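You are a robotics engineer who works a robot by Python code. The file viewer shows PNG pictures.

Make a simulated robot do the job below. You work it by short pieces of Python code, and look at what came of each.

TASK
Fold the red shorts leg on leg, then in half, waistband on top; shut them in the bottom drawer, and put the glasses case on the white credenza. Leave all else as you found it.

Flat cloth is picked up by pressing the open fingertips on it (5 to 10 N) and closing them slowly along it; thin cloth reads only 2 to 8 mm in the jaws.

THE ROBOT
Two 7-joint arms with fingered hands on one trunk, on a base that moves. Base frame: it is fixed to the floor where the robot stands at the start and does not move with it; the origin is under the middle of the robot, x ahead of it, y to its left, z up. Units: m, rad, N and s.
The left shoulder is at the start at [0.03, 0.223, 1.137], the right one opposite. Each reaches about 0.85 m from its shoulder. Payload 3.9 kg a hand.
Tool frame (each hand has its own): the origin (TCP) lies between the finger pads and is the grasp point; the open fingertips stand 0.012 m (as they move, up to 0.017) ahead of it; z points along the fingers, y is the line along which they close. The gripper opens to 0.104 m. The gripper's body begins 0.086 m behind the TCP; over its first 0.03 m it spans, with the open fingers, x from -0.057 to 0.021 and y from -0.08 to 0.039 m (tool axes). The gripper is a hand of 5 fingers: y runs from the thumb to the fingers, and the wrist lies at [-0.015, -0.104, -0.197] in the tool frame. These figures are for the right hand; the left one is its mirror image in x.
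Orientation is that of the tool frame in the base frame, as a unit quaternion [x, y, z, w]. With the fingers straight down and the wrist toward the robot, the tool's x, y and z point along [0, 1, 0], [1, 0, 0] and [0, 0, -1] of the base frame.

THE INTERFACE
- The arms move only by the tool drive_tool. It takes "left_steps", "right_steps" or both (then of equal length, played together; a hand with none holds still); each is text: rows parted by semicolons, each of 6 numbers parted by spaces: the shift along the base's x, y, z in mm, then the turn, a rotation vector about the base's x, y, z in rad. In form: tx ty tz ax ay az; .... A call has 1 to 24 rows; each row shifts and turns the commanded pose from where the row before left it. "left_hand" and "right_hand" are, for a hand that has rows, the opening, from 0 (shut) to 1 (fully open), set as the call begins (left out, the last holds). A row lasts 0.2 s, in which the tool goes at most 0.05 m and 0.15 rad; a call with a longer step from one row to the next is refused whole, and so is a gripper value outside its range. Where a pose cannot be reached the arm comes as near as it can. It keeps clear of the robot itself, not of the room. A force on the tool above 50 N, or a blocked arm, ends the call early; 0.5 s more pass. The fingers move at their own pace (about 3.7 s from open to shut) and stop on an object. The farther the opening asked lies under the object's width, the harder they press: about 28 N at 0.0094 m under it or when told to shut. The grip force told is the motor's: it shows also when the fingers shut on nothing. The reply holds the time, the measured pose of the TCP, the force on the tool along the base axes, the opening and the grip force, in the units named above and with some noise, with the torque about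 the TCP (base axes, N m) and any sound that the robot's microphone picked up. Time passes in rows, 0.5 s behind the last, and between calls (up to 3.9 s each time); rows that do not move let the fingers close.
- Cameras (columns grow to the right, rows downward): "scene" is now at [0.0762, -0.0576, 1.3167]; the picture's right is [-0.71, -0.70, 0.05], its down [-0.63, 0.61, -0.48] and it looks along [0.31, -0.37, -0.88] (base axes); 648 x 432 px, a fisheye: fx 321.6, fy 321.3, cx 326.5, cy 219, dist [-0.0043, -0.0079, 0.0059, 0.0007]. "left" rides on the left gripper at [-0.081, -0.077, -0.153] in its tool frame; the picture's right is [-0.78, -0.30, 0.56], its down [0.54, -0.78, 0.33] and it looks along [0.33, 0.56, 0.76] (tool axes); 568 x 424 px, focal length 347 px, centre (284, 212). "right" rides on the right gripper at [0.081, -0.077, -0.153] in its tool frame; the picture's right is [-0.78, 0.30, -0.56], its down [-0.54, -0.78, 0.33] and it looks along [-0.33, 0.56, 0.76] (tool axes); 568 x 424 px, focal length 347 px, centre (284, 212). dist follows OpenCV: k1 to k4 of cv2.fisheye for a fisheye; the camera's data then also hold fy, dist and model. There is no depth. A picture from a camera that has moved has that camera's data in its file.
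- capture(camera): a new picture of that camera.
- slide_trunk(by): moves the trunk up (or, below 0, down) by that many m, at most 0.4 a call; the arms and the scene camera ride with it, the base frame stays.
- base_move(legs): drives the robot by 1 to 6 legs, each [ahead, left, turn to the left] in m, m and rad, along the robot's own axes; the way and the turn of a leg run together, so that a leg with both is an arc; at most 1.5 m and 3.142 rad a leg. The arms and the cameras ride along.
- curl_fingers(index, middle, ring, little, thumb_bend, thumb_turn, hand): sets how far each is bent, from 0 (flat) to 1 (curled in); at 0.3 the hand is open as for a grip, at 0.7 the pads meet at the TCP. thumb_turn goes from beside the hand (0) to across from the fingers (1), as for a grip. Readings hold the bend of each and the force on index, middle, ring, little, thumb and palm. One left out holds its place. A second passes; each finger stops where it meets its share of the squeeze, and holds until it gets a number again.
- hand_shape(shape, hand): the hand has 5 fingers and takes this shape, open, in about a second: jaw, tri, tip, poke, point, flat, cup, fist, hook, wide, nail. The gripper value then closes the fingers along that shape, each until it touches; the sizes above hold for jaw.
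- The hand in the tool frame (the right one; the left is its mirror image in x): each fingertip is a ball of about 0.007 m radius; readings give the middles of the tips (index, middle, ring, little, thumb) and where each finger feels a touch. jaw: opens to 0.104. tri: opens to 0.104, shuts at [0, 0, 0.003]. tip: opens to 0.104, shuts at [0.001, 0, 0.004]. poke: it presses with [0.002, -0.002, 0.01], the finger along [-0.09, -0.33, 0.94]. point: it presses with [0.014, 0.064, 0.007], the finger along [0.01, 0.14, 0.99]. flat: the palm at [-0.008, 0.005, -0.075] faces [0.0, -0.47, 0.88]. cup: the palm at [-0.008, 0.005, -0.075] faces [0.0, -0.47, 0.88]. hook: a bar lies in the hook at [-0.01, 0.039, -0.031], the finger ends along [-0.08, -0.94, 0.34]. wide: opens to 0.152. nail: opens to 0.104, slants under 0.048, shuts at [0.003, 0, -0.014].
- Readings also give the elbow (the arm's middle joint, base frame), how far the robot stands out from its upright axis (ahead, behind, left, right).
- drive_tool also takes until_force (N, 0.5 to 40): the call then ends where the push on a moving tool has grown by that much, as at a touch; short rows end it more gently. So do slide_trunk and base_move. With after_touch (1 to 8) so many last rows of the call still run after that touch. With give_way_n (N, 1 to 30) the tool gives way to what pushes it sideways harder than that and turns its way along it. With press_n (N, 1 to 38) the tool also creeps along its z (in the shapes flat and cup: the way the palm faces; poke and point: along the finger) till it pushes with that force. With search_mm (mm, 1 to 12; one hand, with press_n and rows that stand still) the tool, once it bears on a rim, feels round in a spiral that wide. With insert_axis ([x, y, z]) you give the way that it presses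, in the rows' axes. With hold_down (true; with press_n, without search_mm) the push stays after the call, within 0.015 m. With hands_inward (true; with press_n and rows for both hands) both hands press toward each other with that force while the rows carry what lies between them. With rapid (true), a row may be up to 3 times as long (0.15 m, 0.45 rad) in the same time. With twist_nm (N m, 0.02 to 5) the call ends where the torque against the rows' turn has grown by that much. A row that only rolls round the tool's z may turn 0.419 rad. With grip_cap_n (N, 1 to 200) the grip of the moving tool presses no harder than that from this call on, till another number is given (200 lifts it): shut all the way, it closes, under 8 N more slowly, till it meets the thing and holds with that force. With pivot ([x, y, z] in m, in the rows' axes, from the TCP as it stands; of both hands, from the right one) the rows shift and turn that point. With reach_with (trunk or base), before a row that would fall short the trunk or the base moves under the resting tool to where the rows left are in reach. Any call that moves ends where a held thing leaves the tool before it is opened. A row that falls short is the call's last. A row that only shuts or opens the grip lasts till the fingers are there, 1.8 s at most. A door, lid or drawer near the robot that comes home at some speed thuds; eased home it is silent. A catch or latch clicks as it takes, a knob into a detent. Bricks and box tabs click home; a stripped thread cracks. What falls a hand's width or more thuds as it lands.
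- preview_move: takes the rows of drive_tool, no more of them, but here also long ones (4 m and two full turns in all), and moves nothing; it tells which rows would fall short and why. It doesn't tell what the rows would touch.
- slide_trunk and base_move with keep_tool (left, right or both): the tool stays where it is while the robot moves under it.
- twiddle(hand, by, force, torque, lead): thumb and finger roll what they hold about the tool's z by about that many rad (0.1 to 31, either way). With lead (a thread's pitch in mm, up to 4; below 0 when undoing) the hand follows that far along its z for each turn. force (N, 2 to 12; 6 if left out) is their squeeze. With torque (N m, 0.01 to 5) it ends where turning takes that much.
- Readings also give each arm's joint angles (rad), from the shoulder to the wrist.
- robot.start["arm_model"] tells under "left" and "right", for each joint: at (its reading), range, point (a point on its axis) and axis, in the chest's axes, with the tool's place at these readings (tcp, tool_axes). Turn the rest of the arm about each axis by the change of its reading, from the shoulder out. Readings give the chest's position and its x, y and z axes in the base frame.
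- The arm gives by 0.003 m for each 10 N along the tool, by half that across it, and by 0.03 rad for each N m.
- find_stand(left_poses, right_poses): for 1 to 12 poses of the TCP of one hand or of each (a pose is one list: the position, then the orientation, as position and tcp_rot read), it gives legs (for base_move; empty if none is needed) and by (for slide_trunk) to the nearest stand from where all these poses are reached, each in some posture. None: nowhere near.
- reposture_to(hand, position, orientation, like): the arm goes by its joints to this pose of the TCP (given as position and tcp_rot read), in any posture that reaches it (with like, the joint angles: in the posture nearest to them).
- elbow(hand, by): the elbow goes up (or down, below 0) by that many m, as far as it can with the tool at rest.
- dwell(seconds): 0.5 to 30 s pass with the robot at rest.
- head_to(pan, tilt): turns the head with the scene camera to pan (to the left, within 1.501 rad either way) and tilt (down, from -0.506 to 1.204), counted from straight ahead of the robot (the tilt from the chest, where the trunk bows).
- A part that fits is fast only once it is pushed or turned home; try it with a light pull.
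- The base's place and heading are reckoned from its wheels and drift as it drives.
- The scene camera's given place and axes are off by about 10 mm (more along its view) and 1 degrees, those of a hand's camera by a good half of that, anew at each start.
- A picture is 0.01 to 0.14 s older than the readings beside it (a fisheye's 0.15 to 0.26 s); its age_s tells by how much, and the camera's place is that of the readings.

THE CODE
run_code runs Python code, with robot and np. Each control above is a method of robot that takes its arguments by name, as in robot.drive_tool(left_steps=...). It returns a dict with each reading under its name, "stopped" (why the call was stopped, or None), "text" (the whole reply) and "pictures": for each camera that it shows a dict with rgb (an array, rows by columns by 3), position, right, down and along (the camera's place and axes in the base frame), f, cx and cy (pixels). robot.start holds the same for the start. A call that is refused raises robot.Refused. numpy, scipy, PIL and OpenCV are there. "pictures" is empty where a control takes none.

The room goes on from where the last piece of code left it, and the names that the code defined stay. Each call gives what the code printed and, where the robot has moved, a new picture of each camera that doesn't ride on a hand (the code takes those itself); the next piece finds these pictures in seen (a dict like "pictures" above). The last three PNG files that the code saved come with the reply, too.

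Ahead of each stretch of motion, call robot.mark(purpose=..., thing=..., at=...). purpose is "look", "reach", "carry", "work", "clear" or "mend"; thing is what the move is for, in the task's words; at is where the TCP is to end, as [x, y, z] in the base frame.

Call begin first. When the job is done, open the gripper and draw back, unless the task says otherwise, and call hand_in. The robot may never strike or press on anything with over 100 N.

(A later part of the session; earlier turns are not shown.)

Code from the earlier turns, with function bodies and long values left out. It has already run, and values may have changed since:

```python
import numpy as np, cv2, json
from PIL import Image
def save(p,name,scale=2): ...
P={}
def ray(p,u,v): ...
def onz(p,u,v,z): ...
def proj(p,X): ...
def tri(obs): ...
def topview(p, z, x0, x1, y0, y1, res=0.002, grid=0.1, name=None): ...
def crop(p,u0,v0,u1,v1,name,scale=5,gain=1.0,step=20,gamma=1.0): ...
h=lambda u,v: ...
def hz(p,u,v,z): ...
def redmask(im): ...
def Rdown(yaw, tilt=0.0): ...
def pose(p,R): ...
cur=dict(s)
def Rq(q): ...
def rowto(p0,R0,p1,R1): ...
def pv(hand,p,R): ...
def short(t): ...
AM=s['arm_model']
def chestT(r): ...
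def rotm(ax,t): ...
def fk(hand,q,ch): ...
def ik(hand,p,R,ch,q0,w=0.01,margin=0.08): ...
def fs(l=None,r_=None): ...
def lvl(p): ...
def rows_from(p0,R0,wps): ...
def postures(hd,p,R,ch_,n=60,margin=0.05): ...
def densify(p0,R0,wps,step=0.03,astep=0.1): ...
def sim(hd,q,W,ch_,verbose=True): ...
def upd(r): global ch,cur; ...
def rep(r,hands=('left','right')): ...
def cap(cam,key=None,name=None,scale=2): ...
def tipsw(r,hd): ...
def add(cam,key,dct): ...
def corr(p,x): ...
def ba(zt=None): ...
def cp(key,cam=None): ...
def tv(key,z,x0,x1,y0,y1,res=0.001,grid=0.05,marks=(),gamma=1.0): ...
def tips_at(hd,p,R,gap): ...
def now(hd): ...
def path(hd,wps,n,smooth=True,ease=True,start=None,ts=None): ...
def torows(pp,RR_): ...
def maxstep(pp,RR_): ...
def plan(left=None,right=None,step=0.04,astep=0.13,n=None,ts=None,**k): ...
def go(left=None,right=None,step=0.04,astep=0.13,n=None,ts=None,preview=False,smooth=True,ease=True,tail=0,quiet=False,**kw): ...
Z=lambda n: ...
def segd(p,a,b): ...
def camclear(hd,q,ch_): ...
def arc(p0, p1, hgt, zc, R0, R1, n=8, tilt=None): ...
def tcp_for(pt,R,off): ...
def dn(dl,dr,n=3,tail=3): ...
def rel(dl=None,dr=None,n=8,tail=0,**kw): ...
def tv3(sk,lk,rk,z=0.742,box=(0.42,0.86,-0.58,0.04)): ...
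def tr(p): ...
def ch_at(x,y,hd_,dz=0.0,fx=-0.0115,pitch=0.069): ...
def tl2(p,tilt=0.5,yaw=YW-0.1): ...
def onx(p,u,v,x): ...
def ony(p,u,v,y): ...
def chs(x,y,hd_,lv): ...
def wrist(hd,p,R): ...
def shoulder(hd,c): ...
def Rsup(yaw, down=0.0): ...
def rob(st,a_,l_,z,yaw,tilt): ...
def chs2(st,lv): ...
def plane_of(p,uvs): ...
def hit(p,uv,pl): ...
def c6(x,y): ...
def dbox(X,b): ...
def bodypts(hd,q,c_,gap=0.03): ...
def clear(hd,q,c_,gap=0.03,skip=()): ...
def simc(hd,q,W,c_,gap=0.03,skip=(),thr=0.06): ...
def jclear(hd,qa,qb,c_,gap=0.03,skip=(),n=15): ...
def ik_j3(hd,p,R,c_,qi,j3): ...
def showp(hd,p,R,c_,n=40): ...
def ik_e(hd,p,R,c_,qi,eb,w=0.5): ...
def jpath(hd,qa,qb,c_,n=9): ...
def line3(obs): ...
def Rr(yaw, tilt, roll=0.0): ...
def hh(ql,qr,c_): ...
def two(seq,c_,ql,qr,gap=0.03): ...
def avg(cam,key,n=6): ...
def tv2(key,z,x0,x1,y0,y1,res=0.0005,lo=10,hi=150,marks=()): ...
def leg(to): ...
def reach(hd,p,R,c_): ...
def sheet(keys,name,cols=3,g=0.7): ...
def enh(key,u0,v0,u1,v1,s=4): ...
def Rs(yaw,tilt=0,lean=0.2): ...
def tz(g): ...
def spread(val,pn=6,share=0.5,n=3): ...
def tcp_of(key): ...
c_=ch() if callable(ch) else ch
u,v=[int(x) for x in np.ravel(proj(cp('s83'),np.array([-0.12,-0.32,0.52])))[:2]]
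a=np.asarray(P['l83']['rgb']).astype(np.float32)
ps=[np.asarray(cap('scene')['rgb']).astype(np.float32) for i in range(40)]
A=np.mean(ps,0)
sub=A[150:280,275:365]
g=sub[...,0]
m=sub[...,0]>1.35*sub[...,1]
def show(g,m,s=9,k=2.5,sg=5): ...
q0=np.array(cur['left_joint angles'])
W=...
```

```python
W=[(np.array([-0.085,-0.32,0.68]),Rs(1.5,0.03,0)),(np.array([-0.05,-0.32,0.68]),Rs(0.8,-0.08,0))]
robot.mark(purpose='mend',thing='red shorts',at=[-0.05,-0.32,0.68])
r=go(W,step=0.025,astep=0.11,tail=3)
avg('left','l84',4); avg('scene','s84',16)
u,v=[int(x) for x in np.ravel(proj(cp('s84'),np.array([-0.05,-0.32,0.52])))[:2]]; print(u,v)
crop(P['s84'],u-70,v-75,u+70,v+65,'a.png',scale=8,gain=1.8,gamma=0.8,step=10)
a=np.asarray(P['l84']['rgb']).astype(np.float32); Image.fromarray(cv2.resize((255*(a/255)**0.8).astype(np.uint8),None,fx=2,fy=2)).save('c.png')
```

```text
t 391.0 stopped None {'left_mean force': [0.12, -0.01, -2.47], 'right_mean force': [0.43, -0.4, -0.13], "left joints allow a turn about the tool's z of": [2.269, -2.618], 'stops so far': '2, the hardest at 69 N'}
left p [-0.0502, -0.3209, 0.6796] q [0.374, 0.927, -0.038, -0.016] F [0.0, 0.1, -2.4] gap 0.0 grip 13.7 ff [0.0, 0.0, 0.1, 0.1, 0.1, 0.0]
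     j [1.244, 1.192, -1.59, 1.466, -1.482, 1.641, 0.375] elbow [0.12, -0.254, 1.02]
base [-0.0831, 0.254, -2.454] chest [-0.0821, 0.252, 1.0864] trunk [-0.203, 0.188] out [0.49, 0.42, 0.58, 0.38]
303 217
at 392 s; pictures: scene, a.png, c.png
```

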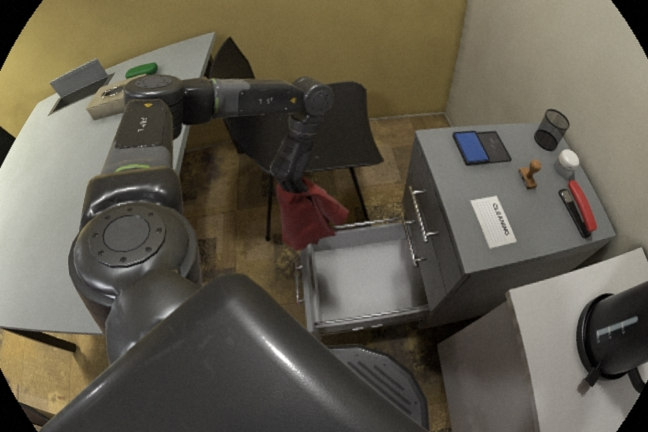

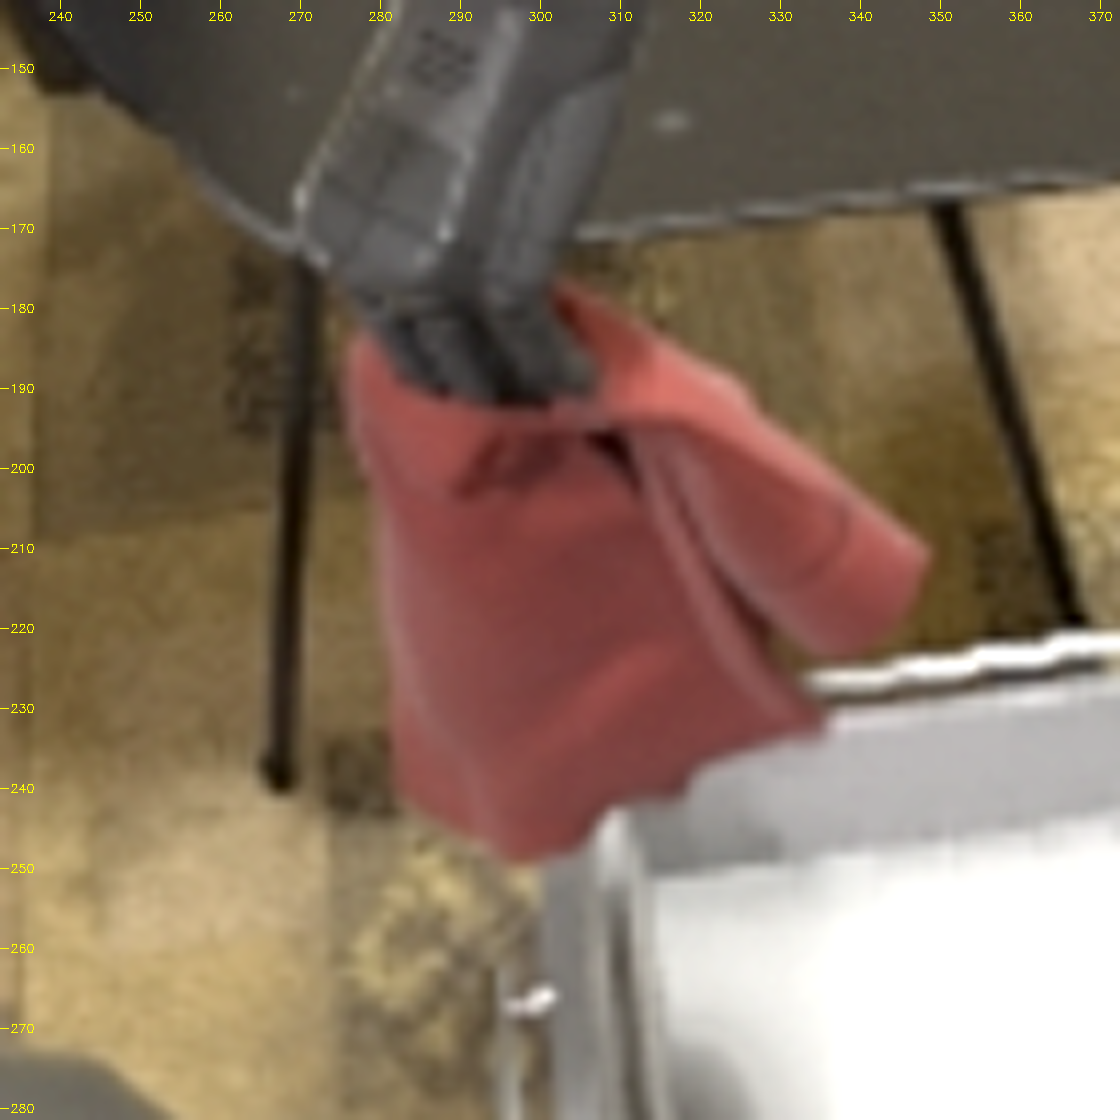

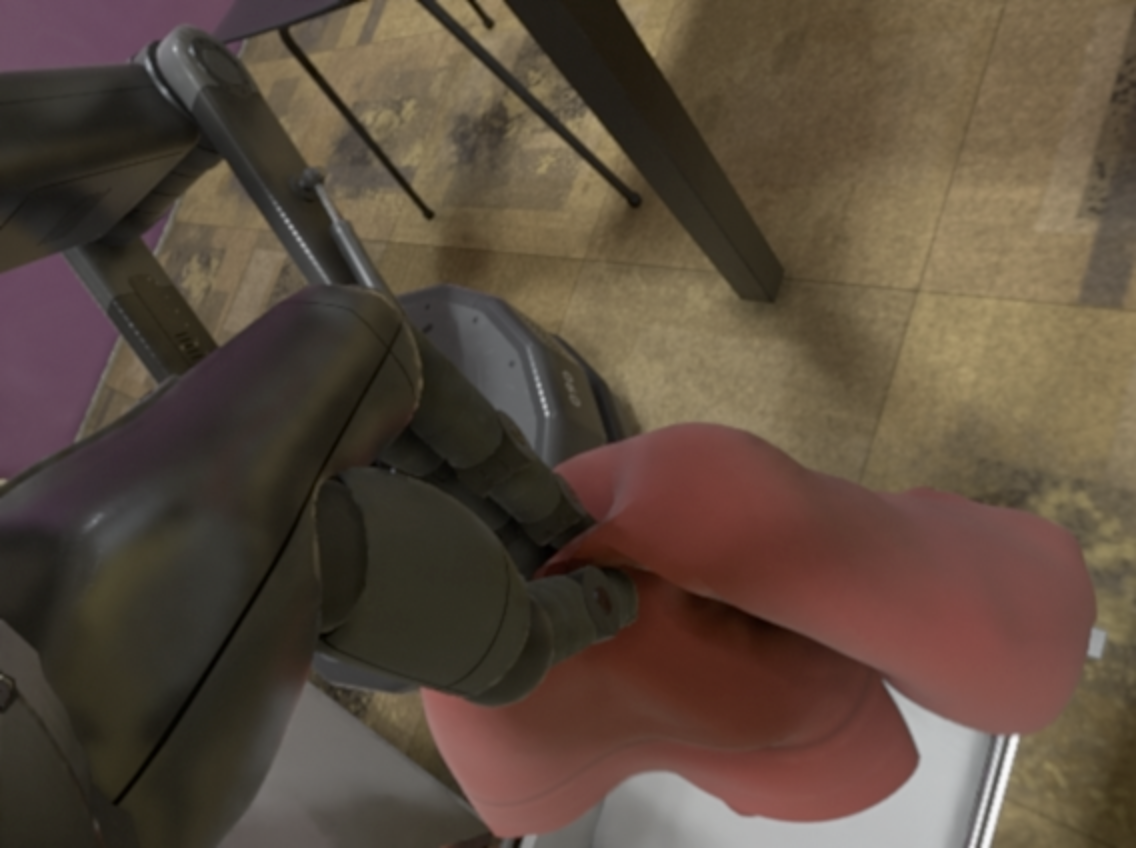

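```python
q0=np.array(cur['left_joint angles'])
W=[(np.array([0.025,-0.30,0.685]),Rs(1.45,0.0,0)),(np.array([0.08,-0.275,0.66]),Rs(2.05,0.0,0)),(np.array([0.085,-0.27,0.56]),Rs(2.05,0.0,0)),(np.array([0.08,-0.27,0.465]),Rs(2.05,0.0,0))]
W2=[(np.array([0.0,-0.27,0.455]),Rs(2.05,0.0,0)),(np.array([-0.08,-0.26,0.44]),Rs(2.1,0.0,0)),(np.array([-0.17,-0.24,0.43]),Rs(2.3,0.0,0))]
simc('left',q0,W+W2,c_,gap=0.02,thr=0.12)
print([round(reach('left',p,R,c_),3) for p,R in W+W2])
go(W,preview=True,step=0.025)
```

```text
[ 0.025 -0.3    0.685] [ 1.15  1.42 -1.58  1.45 -1.15  1.5   0.66] err 0.0 elb [ 0.19 -0.23  1.04] {'back': (0.119, 'cam')}
    [ 0.08  -0.275  0.66 ] [ 1.01  1.61 -1.7   1.49 -0.79  1.13  0.79] err 0.0 elb [ 0.24 -0.2   1.07] {'table': (0.076, 'cam')}
    [ 0.085 -0.27   0.56 ] [ 0.84  1.37 -1.78  1.22 -0.6   1.01  0.56] err 0.0 elb [ 0.19 -0.22  1.01] {'table': (0.026, 'cam')}
    [ 0.08  -0.27   0.465] [ 0.66  1.04 -1.73  0.75 -0.44  1.07  0.37] err 0.0 elb [ 0.14 -0.21  0.92] {'table': (0.027, 'cam')}
    [ 0.    -0.27   0.455] [ 0.76  0.93 -1.77  0.74 -0.5   1.03  0.51] err 0.0 elb [ 0.1  -0.22  0.91] {'table': (0.091, 'cam')}
    [-0.08 -0.26  0.44] [ 0.82  0.78 -1.78  0.66 -0.51  0.99  0.65] err 0.0 elb [ 0.05 -0.21  0.89] {}
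    [-0.17 -0.24  0.43] [ 0.85  0.65 -1.77  0.65 -0.47  0.84  0.87] err 0.0 elb [ 0.01 -0.2   0.87] {}
[np.float64(0.497), np.float64(0.49), np.float64(0.54), np.float64(0.601), np.float64(0.602), np.float64(0.609), np.float64(0.61)]
24 rows: ['every row is in reach']
at 393 s; pictures: scene
```

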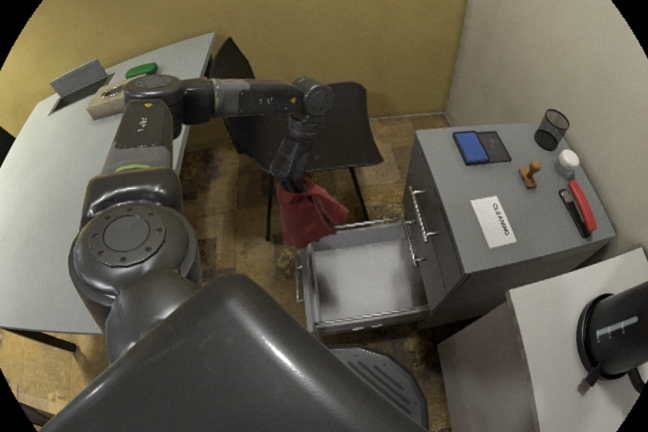

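```python
W=[(np.array([0.02,-0.30,0.685]),Rs(1.45,0.0,0)),(np.array([0.062,-0.28,0.66]),Rs(2.05,0.0,0)),(np.array([0.065,-0.275,0.56]),Rs(2.05,0.0,0)),(np.array([0.065,-0.275,0.49]),Rs(2.05,0.0,0))]
robot.mark(purpose='mend',thing='red shorts',at=[0.065,-0.275,0.49])
r=go(W,step=0.03,astep=0.13,tail=1)
def look(n,pt,half=70,gain=1.8,k=8):
    avg('left','l%d'%n,4); avg('scene','s%d'%n,k)
    u,v=[int(x) for x in np.ravel(proj(cp('s%d'%n),np.array(pt)))[:2]]
    crop(P['s%d'%n],max(u-half,0),max(v-half,0),u+half,v+half,'a.png',scale=int(1100/(2*half)),gain=gain,gamma=0.8,step=10)
    a=np.asarray(P['l%d'%n]['rgb']).astype(np.float32); Image.fromarray(cv2.resize((255*(a/255)**0.8).astype(np.uint8),None,fx=2,fy=2)).save('c.png')
look(85,[0.02,-0.275,0.36],half=60)
```

```text
t 399.7 stopped None {"left joints allow a turn about the tool's z of": [3.142, -1.571], 'stops so far': '2, the hardest at 69 N'}
left p [0.0654, -0.2749, 0.4896] q [-0.233, 0.972, 0.002, 0.0] F [0.6, -0.2, -2.3] gap 0.0 grip 13.8 ff [0.0, 0.1, 0.0, 0.0, 0.2, 0.0]
     j [0.716, 1.107, -1.721, 0.867, -0.515, 1.061, 0.45] elbow [0.141, -0.22, 0.944]
base [-0.0831, 0.254, -2.454] chest [-0.0813, 0.2523, 1.0869] trunk [-0.203, 0.188] out [0.32, 0.42, 0.66, 0.38]
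at 400 s; pictures: scene, a.png, c.png
```

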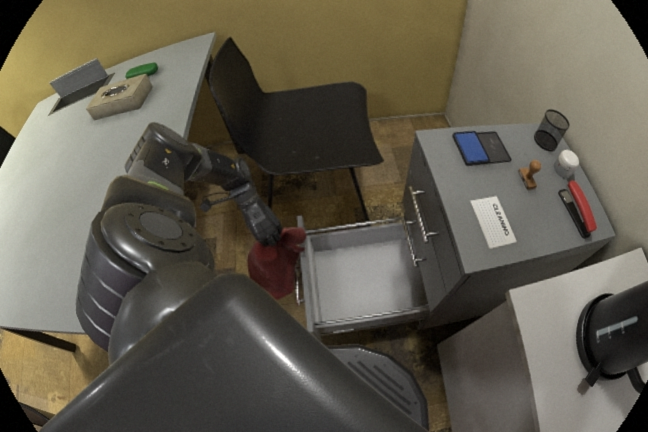

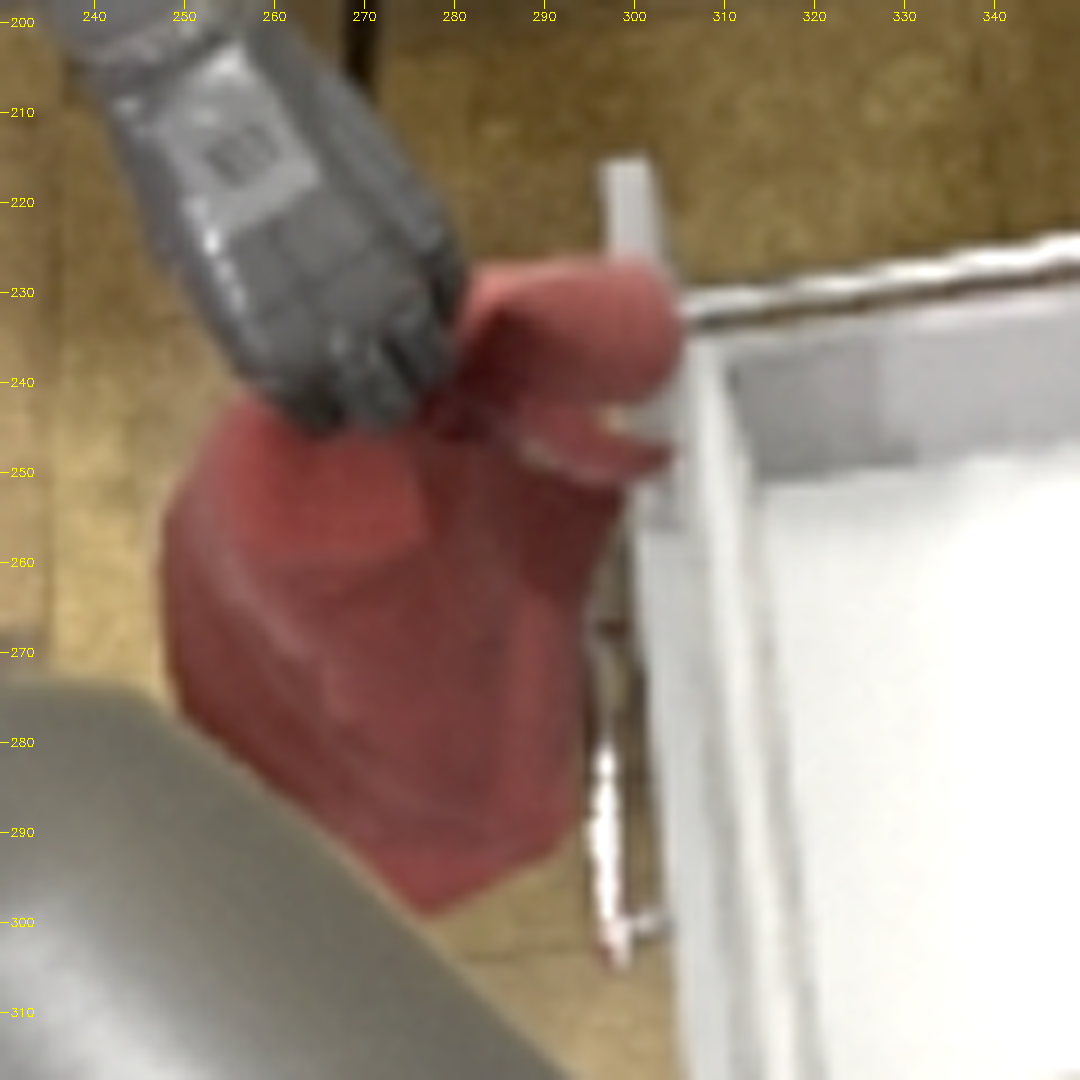

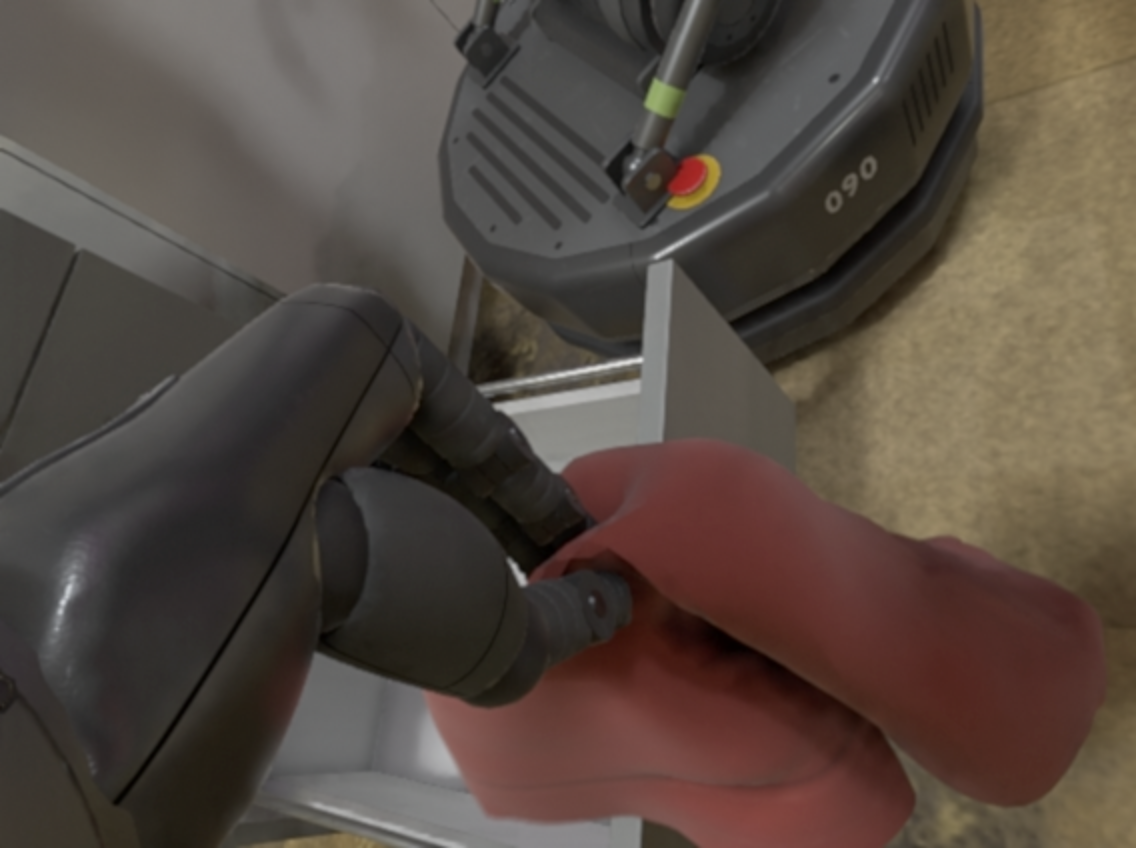

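```python
W=[(np.array([0.05,-0.265,0.485]),Rs(1.6,0.0,0)),(np.array([0.0,-0.27,0.47]),Rs(1.4,0.0,0)),(np.array([-0.05,-0.28,0.465]),Rs(1.45,0.0,0))]
print([round(reach('left',p,R,c_),3) for p,R in W])
robot.mark(purpose='mend',thing='red shorts',at=[-0.05,-0.28,0.465])
r=go(W,step=0.014,astep=0.08)
look(86,[-0.02,-0.275,0.36],half=60)
```

```text
[np.float64(0.581), np.float64(0.595), np.float64(0.613)]
t 405.0 stopped None {"left joints allow a turn about the tool's z of": [2.793, -6.283], 'stops so far': '2, the hardest at 69 N'}
left p [-0.0503, -0.28, 0.466] q [0.058, 0.998, -0.002, -0.002] F [1.0, 0.0, -2.1] gap 0.0 grip 14.8 ff [0.0, 0.0, 0.1, 0.0, 0.0, 0.1]
     j [0.909, 0.737, -1.801, 0.602, -0.887, 1.255, 0.33] elbow [0.022, -0.216, 0.898]
base [-0.0831, 0.254, -2.454] chest [-0.0822, 0.2523, 1.0869] trunk [-0.203, 0.188] out [0.47, 0.42, 0.55, 0.38]
at 405 s; pictures: scene, a.png, c.png
```

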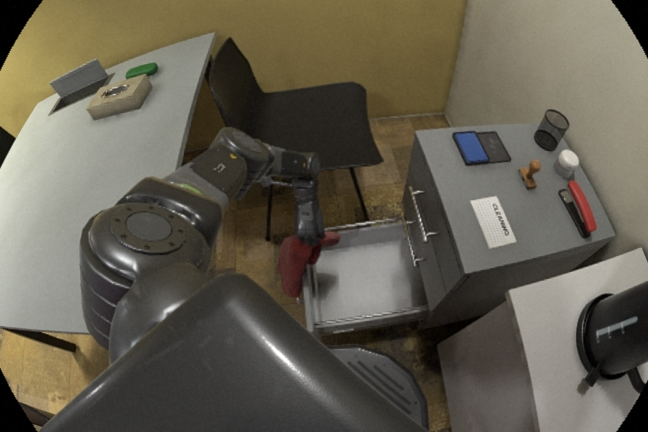

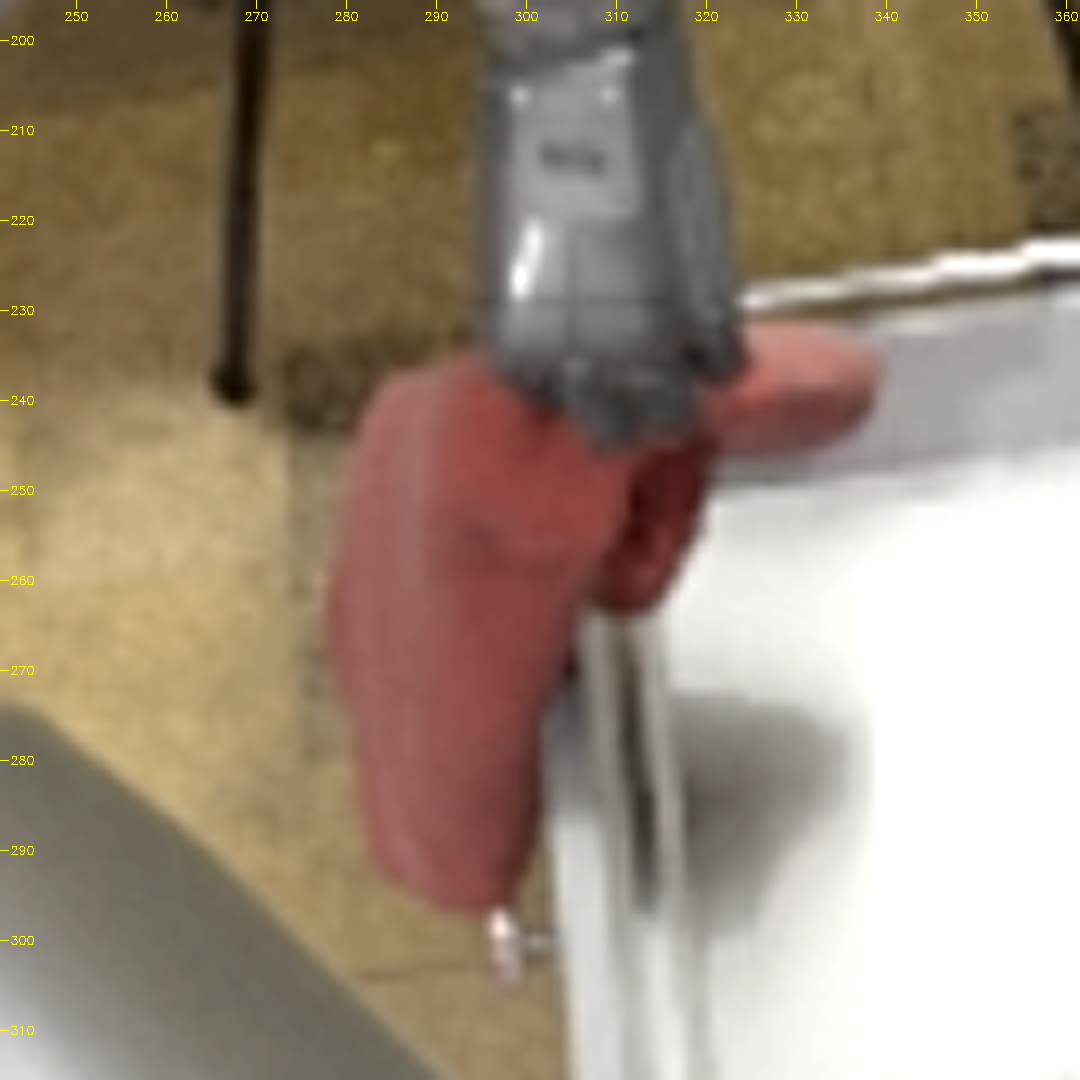

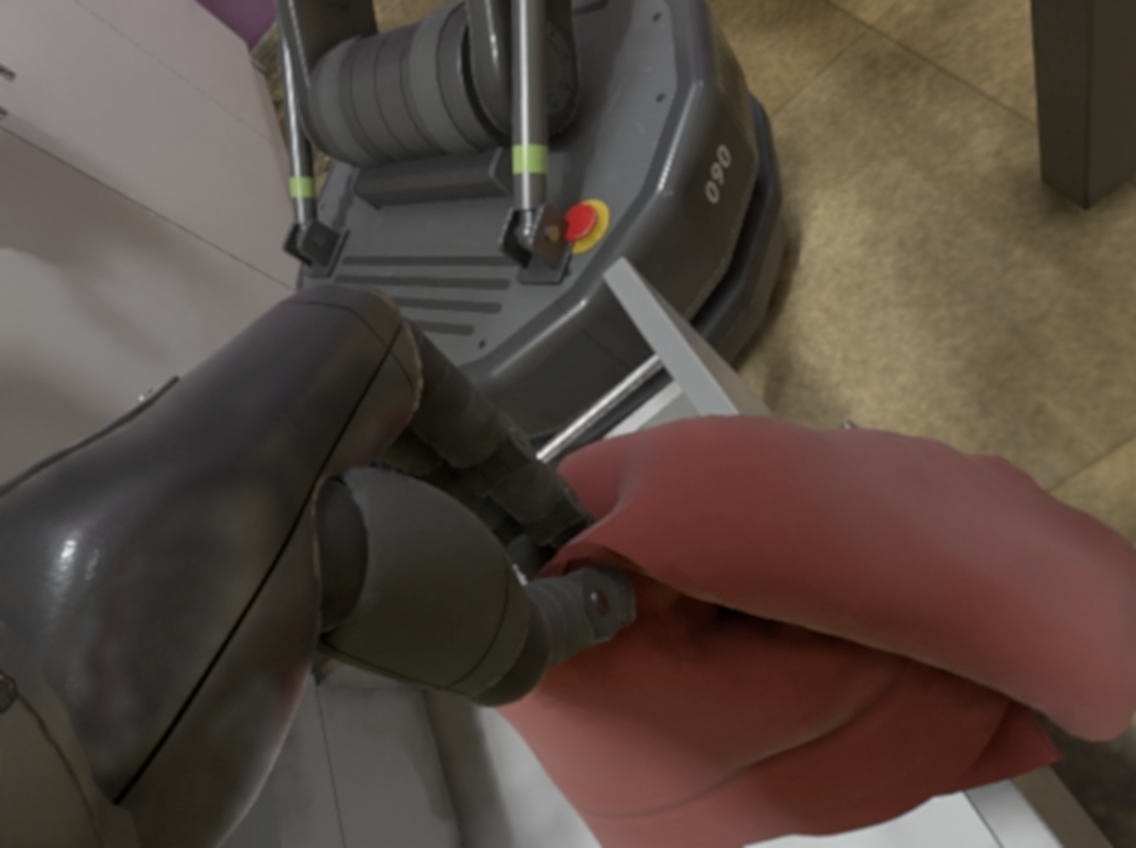

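```python
W=[(np.array([-0.085,-0.25,0.455]),Rs(1.7,0.0,0)),(np.array([-0.135,-0.21,0.435]),Rs(2.1,0.0,0))]
print([round(reach('left',p,R,c_),3) for p,R in W])
robot.mark(purpose='mend',thing='red shorts',at=[-0.135,-0.21,0.435])
r=go(W,step=0.014,astep=0.08)
look(87,[-0.06,-0.26,0.33],half=60)
```

```text
[np.float64(0.604), np.float64(0.59)]
t 408.1 stopped None {"left joints allow a turn about the tool's z of": [3.665, -5.061], 'stops so far': '2, the hardest at 69 N'}
left p [-0.1349, -0.2099, 0.4355] q [-0.261, 0.965, 0.003, 0.002] F [1.2, -0.5, -1.6] gap 0.0 grip 14.0 ff [0.0, 0.0, 0.0, 0.1, 0.0, 0.0]
     j [0.831, 0.745, -1.747, 0.838, -0.632, 0.846, 0.826] elbow [0.035, -0.208, 0.886]
base [-0.0831, 0.254, -2.454] chest [-0.0823, 0.2526, 1.0867] trunk [-0.203, 0.188] out [0.43, 0.42, 0.5, 0.38]
at 408 s; pictures: scene, a.png, c.png
```

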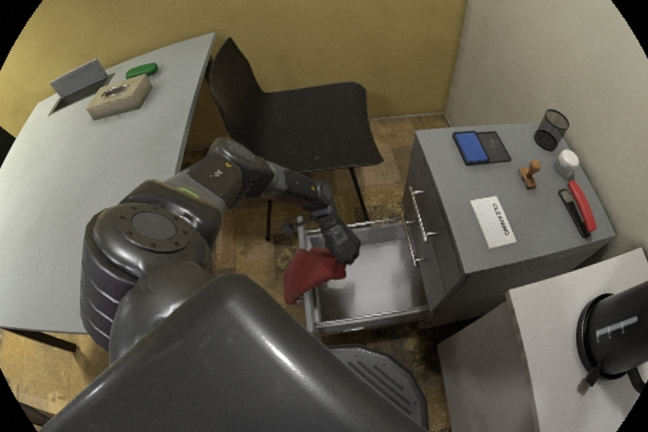

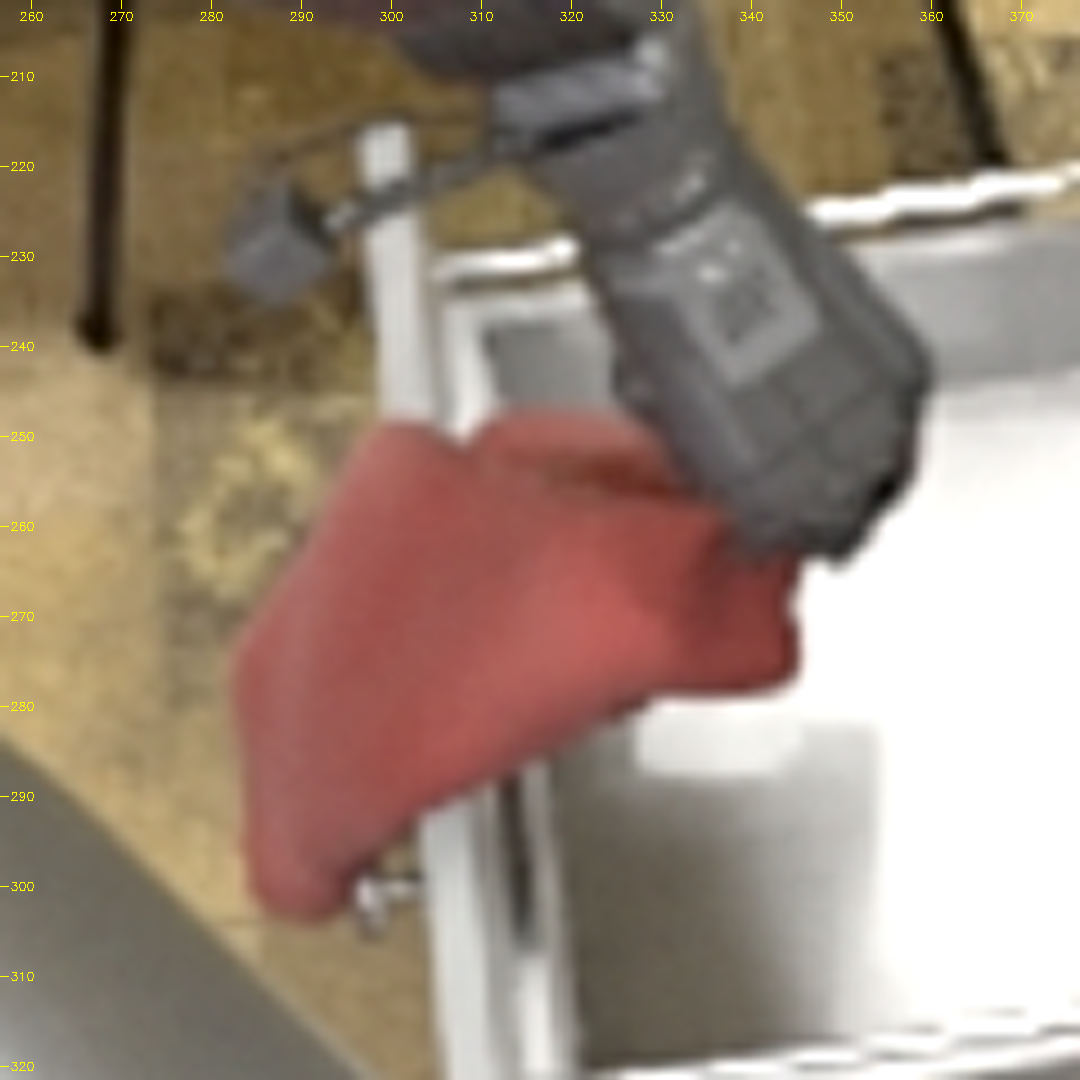

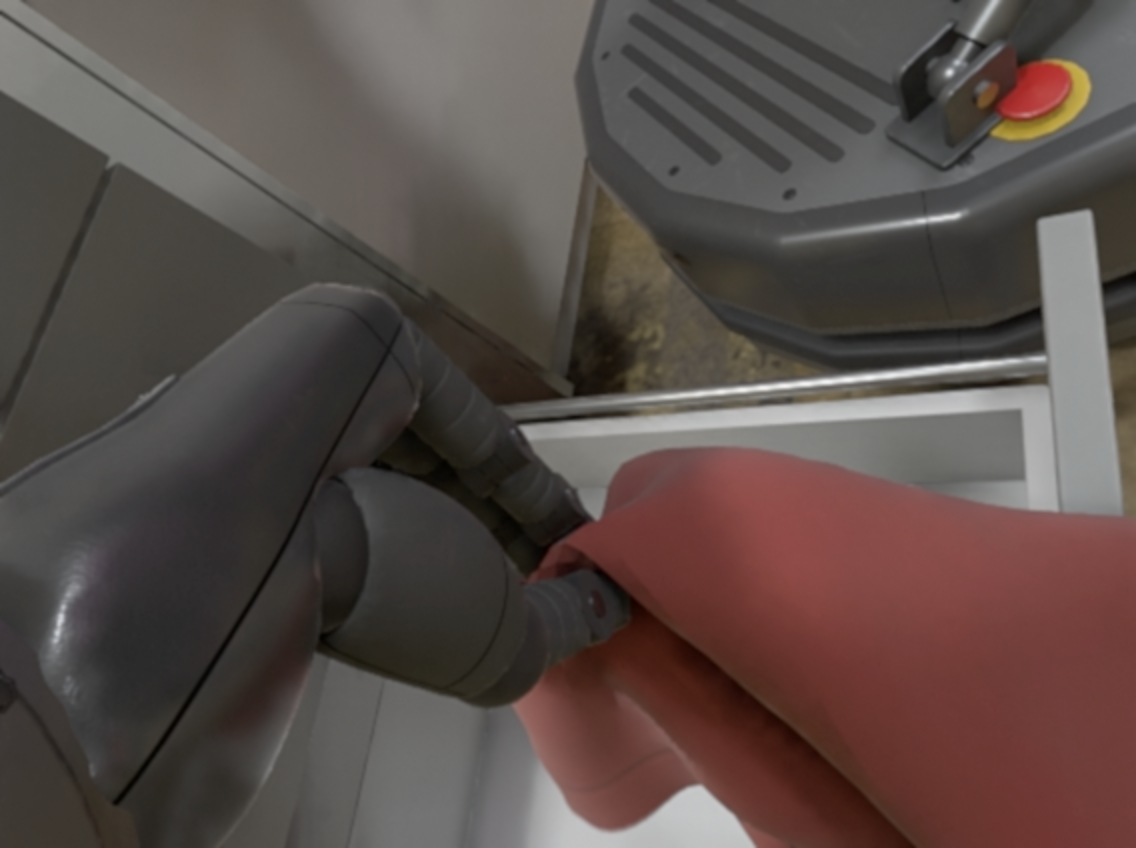

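```python
q0=np.array(cur['left_joint angles']); st=cur['robot x, y, heading']
p0,R0=now('left')
c3=chs2(st,-0.15); q1,e,ea,pts=ik('left',p0,R0,c3,q0); print(q1.round(2),pts[1].round(2),pts[3].round(2))
W=[(np.array([-0.095,-0.30,0.46]),Rs(2.45,0.0,0)),(np.array([-0.07,-0.415,0.48]),Rs(2.75,0.05,0.05)),(np.array([-0.10,-0.42,0.445]),Rs(2.78,0.05,0.1))]
q2=simc('left',q1,W,c3,gap=0.02,thr=0.1); print([round(reach('left',p,R,c3),3) for p,R in W])
c4=chs2(st,-0.25); q3,e,ea,pts=ik('left',W[-1][0]-[0,0,0.1],W[-1][1],c4,q2); print(q3.round(2),pts[3].round(2),{k:v for k,v in clear('left',q3,c4).items() if v[0]<0.1})
W2=[(np.array([-0.17,-0.385,0.305]),Rs(2.78,0.1,0.1)),(np.array([-0.24,-0.32,0.23]),Rs(2.75,0.15,0.1)),(np.array([-0.29,-0.25,0.15]),Rs(2.72,0.1,0.08)),(np.array([-0.34,-0.19,0.11]),Rs(2.72,0.05,0.05))]
q4=simc('left',q3,W2,c4,gap=0.02,thr=0.08); print([round(reach('left',p,R,c4),3) for p,R in W2])
```

```text
[ 1.15  1.08 -1.77  1.41 -0.87  0.72  1.13] [0.   0.03 0.99] [ 0.09 -0.26  0.87]
    [-0.095 -0.3    0.46 ] [ 1.1   1.21 -1.66  1.27 -0.62  0.75  1.08] err 0.0 elb [ 0.12 -0.26  0.89] {}
    [-0.07  -0.415  0.48 ] [ 1.07  1.16 -1.55  0.86 -0.39  0.93  1.03] err 0.0 elb [ 0.11 -0.26  0.88] {'seat': (0.089, 'hand'), 'back': (0.052, 'fore')}
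    [-0.1   -0.42   0.445] [ 1.04  1.04 -1.53  0.75 -0.37  0.85  1.  ] err 0.0 elb [ 0.08 -0.25  0.85] {'seat': (0.073, 'hand'), 'back': (0.064, 'fore')}
[np.float64(0.53), np.float64(0.589), np.float64(0.601)]
[ 1.41  1.4  -1.24  1.29 -0.46  0.7   1.07] [ 0.12 -0.29  0.76] {'table': (0.066, 'upper'), 'dfront': (0.062, 'hand'), 'dfar': (0.09, 'hand'), 'seat': (0.051, 'hand'), 'back': (0.076, 'fore')}
    [-0.17  -0.385  0.305] [ 1.45  1.25 -1.27  1.3  -0.52  0.58  1.12] err 0.0 elb [ 0.09 -0.29  0.72] {'table': (0.071, 'upper'), 'dfront': (0.076, 'hand'), 'dfar': (0.055, 'hand'), 'seat': (0.057, 'hand')}
    [-0.24 -0.32  0.23] [ 1.41  0.98 -1.28  1.18 -0.54  0.47  1.06] err 0.0 elb [ 0.04 -0.27  0.65] {'dfar': (0.05, 'hand'), 'seat': (0.078, 'fore')}
    [-0.29 -0.25  0.15] [ 1.41  0.69 -1.34  0.95 -0.59  0.38  1.05] err 0.0 elb [-0.02 -0.24  0.59] {'dfar': (0.076, 'hand')}
    [-0.34 -0.19  0.11] [ 1.45  0.46 -1.43  0.77 -0.61  0.31  1.11] err 0.0 elb [-0.08 -0.2   0.56] {'dnear': (0.034, 'cam')}
[np.float64(0.526), np.float64(0.546), np.float64(0.578), np.float64(0.6)]
at 408 s; pictures: none, as the robot has not moved
```

```python
robot.mark(purpose='mend',thing='red shorts',at=[-0.10,-0.42,0.445])
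r=upd(robot.slide_trunk(by=-0.1,keep_tool='left')); rep(r,['left'])
if not r['stopped']:
    r=go(W,step=0.016,astep=0.08)
look(88,[-0.06,-0.40,0.33],half=60)
```

```text
t 410.7 stopped None {'stops so far': '2, the hardest at 69 N'}
left p [-0.1348, -0.2104, 0.4354] q [-0.26, 0.965, 0.003, 0.0] F [0.9, -0.5, -1.4] gap 0.0 grip 13.9 ff [0.0, 0.1, 0.1, 0.0, 0.0, 0.0]
     j [1.201, 1.148, -1.859, 1.531, -0.874, 0.689, 1.161] elbow [0.089, -0.272, 0.87]
base [-0.0831, 0.254, -2.454] chest [-0.1184, 0.2225, 0.9784] trunk [-0.103, 0.288] out [0.43, 0.45, 0.58, 0.37]
t 418.0 stopped None {"left joints allow a turn about the tool's z of": [4.189, -4.712], 'stops so far': '2, the hardest at 69 N'}
left p [-0.1009, -0.4193, 0.4432] q [-0.567, 0.822, -0.022, -0.041] F [0.7, -0.1, -0.9] gap 0.0 grip 14.5 ff [0.0, 0.0, 0.0, 0.0, 0.0, 0.1]
     j [1.052, 1.147, -1.597, 0.935, -0.37, 0.785, 1.033] elbow [0.097, -0.264, 0.856]
base [-0.0831, 0.254, -2.454] chest [-0.1184, 0.2219, 0.9783] trunk [-0.103, 0.288] out [0.51, 0.45, 0.66, 0.37]
at 418 s; pictures: scene, a.png, c.png
```

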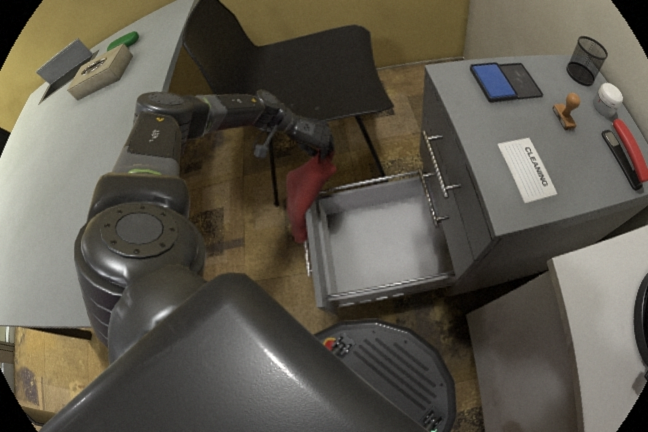

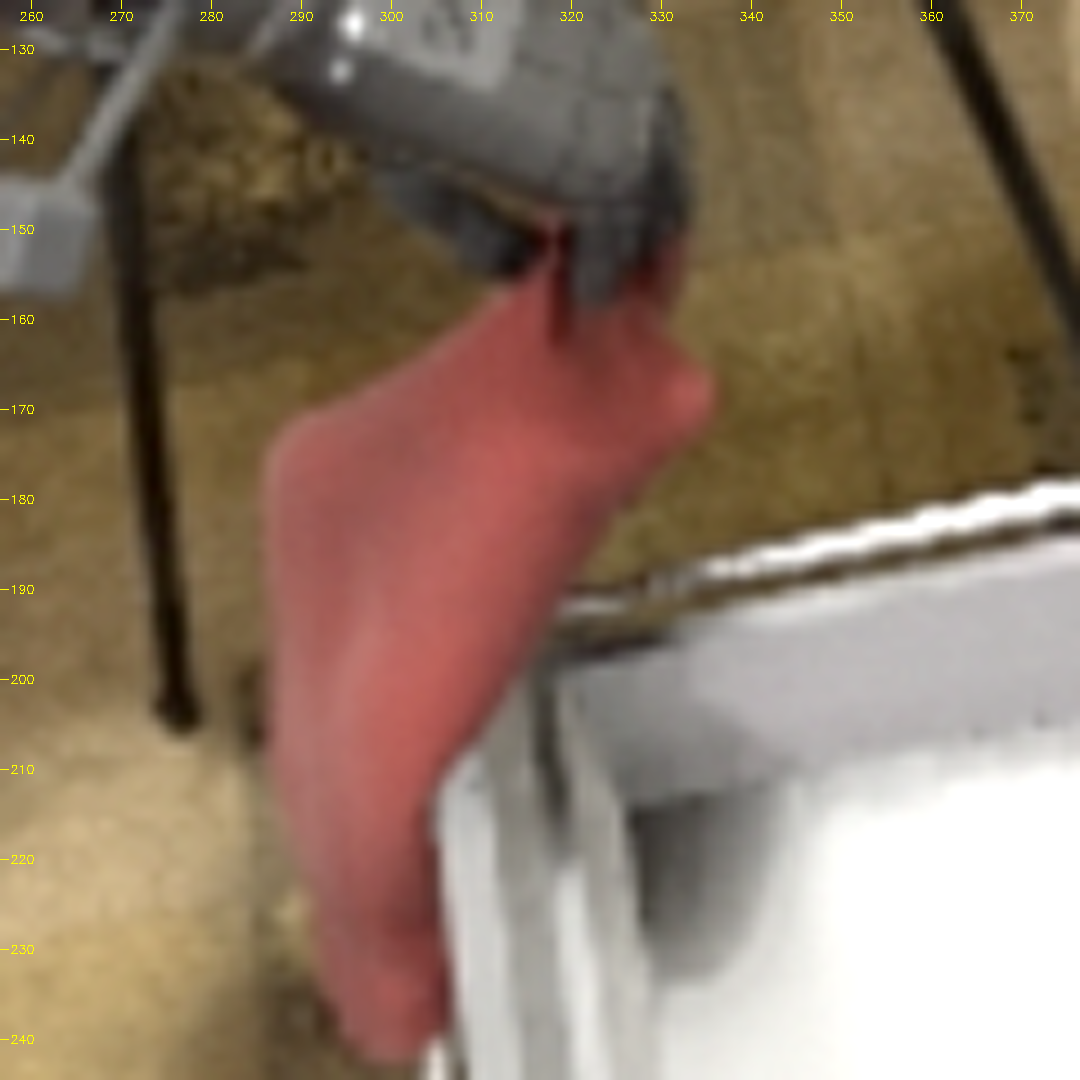

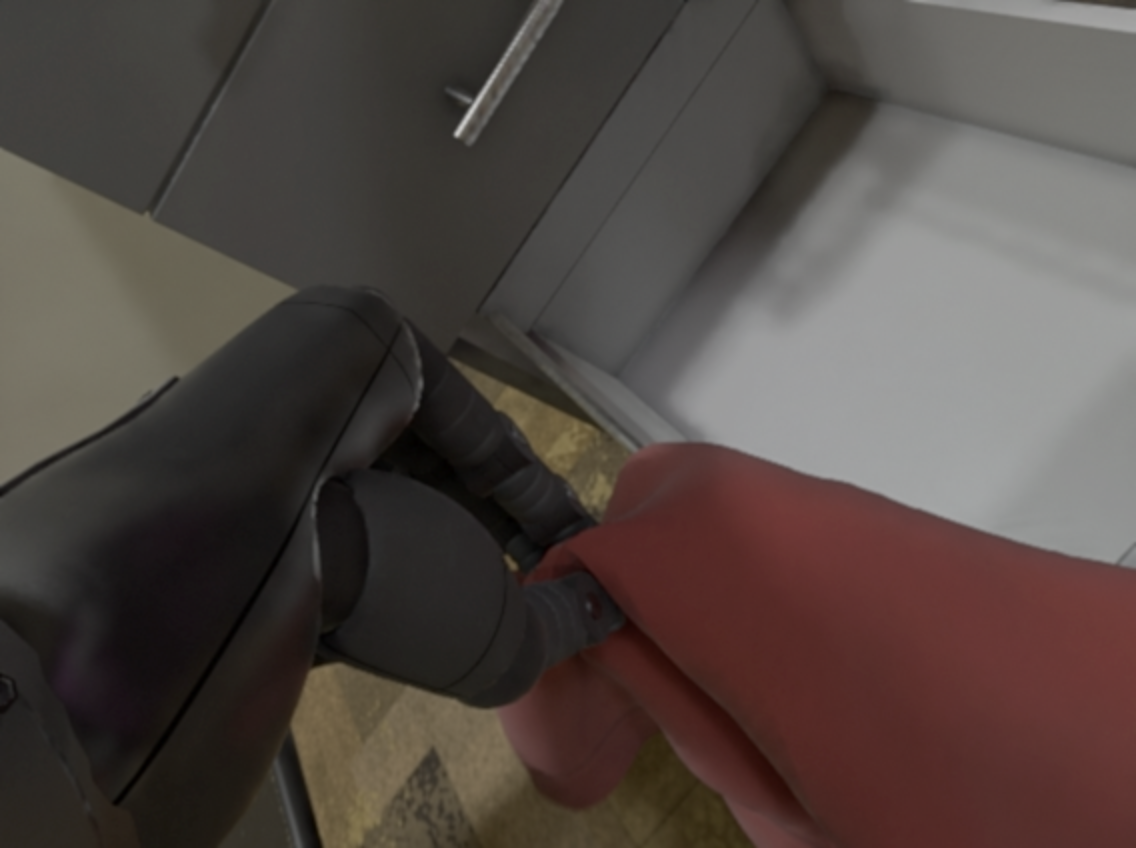

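```python
robot.mark(purpose='mend',thing='red shorts',at=[-0.17,-0.385,0.305])
r=upd(robot.slide_trunk(by=-0.1)); rep(r,['left'])
avg('left','l89',3); avg('scene','s89',6)
if not r['stopped']:
    r=go([(np.array([-0.135,-0.41,0.325]),Rs(2.78,0.08,0.1)),(np.array([-0.17,-0.37,0.305]),Rs(2.78,0.1,0.1))],step=0.012,astep=0.08)
look(90,[-0.10,-0.39,0.28],half=70)
u,v=[int(x) for x in np.ravel(proj(cp('s89'),np.array([-0.07,-0.41,0.3])))[:2]]; crop(P['s89'],u-60,v-60,u+60,v+60,'b.png',scale=6,gain=1.8,gamma=0.8,step=10)
```

```text
t 420.3 stopped None {'stops so far': '2, the hardest at 69 N'}
left p [-0.1002, -0.4198, 0.3446] q [-0.57, 0.821, -0.021, -0.04] F [1.1, -0.1, -0.2] gap 0.0 grip 13.4 ff [0.1, 0.1, 0.0, 0.1, 0.1, 0.1]
     j [0.871, 1.382, -1.121, 1.279, -0.541, 0.716, 1.136] elbow [0.123, -0.279, 0.757]
base [-0.0831, 0.254, -2.454] chest [-0.1679, 0.1812, 0.8484] trunk [-0.003, 0.388] out [0.51, 0.47, 0.66, 0.37]
t 422.9 stopped None {"left joints allow a turn about the tool's z of": [4.014, -5.585], 'stops so far': '2, the hardest at 69 N'}
left p [-0.1696, -0.3698, 0.3037] q [-0.565, 0.823, 0.001, -0.056] F [1.6, -1.0, -0.3] gap 0.0 grip 13.9 ff [0.0, 0.0, 0.1, 0.0, 0.0, 0.1]
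     j [0.881, 1.243, -1.147, 1.346, -0.616, 0.56, 1.197] elbow [0.103, -0.278, 0.716]
base [-0.0831, 0.254, -2.454] chest [-0.1683, 0.181, 0.8482] trunk [-0.003, 0.388] out [0.52, 0.47, 0.59, 0.37]
at 423 s; pictures: scene, a.png, c.png, b.png
```

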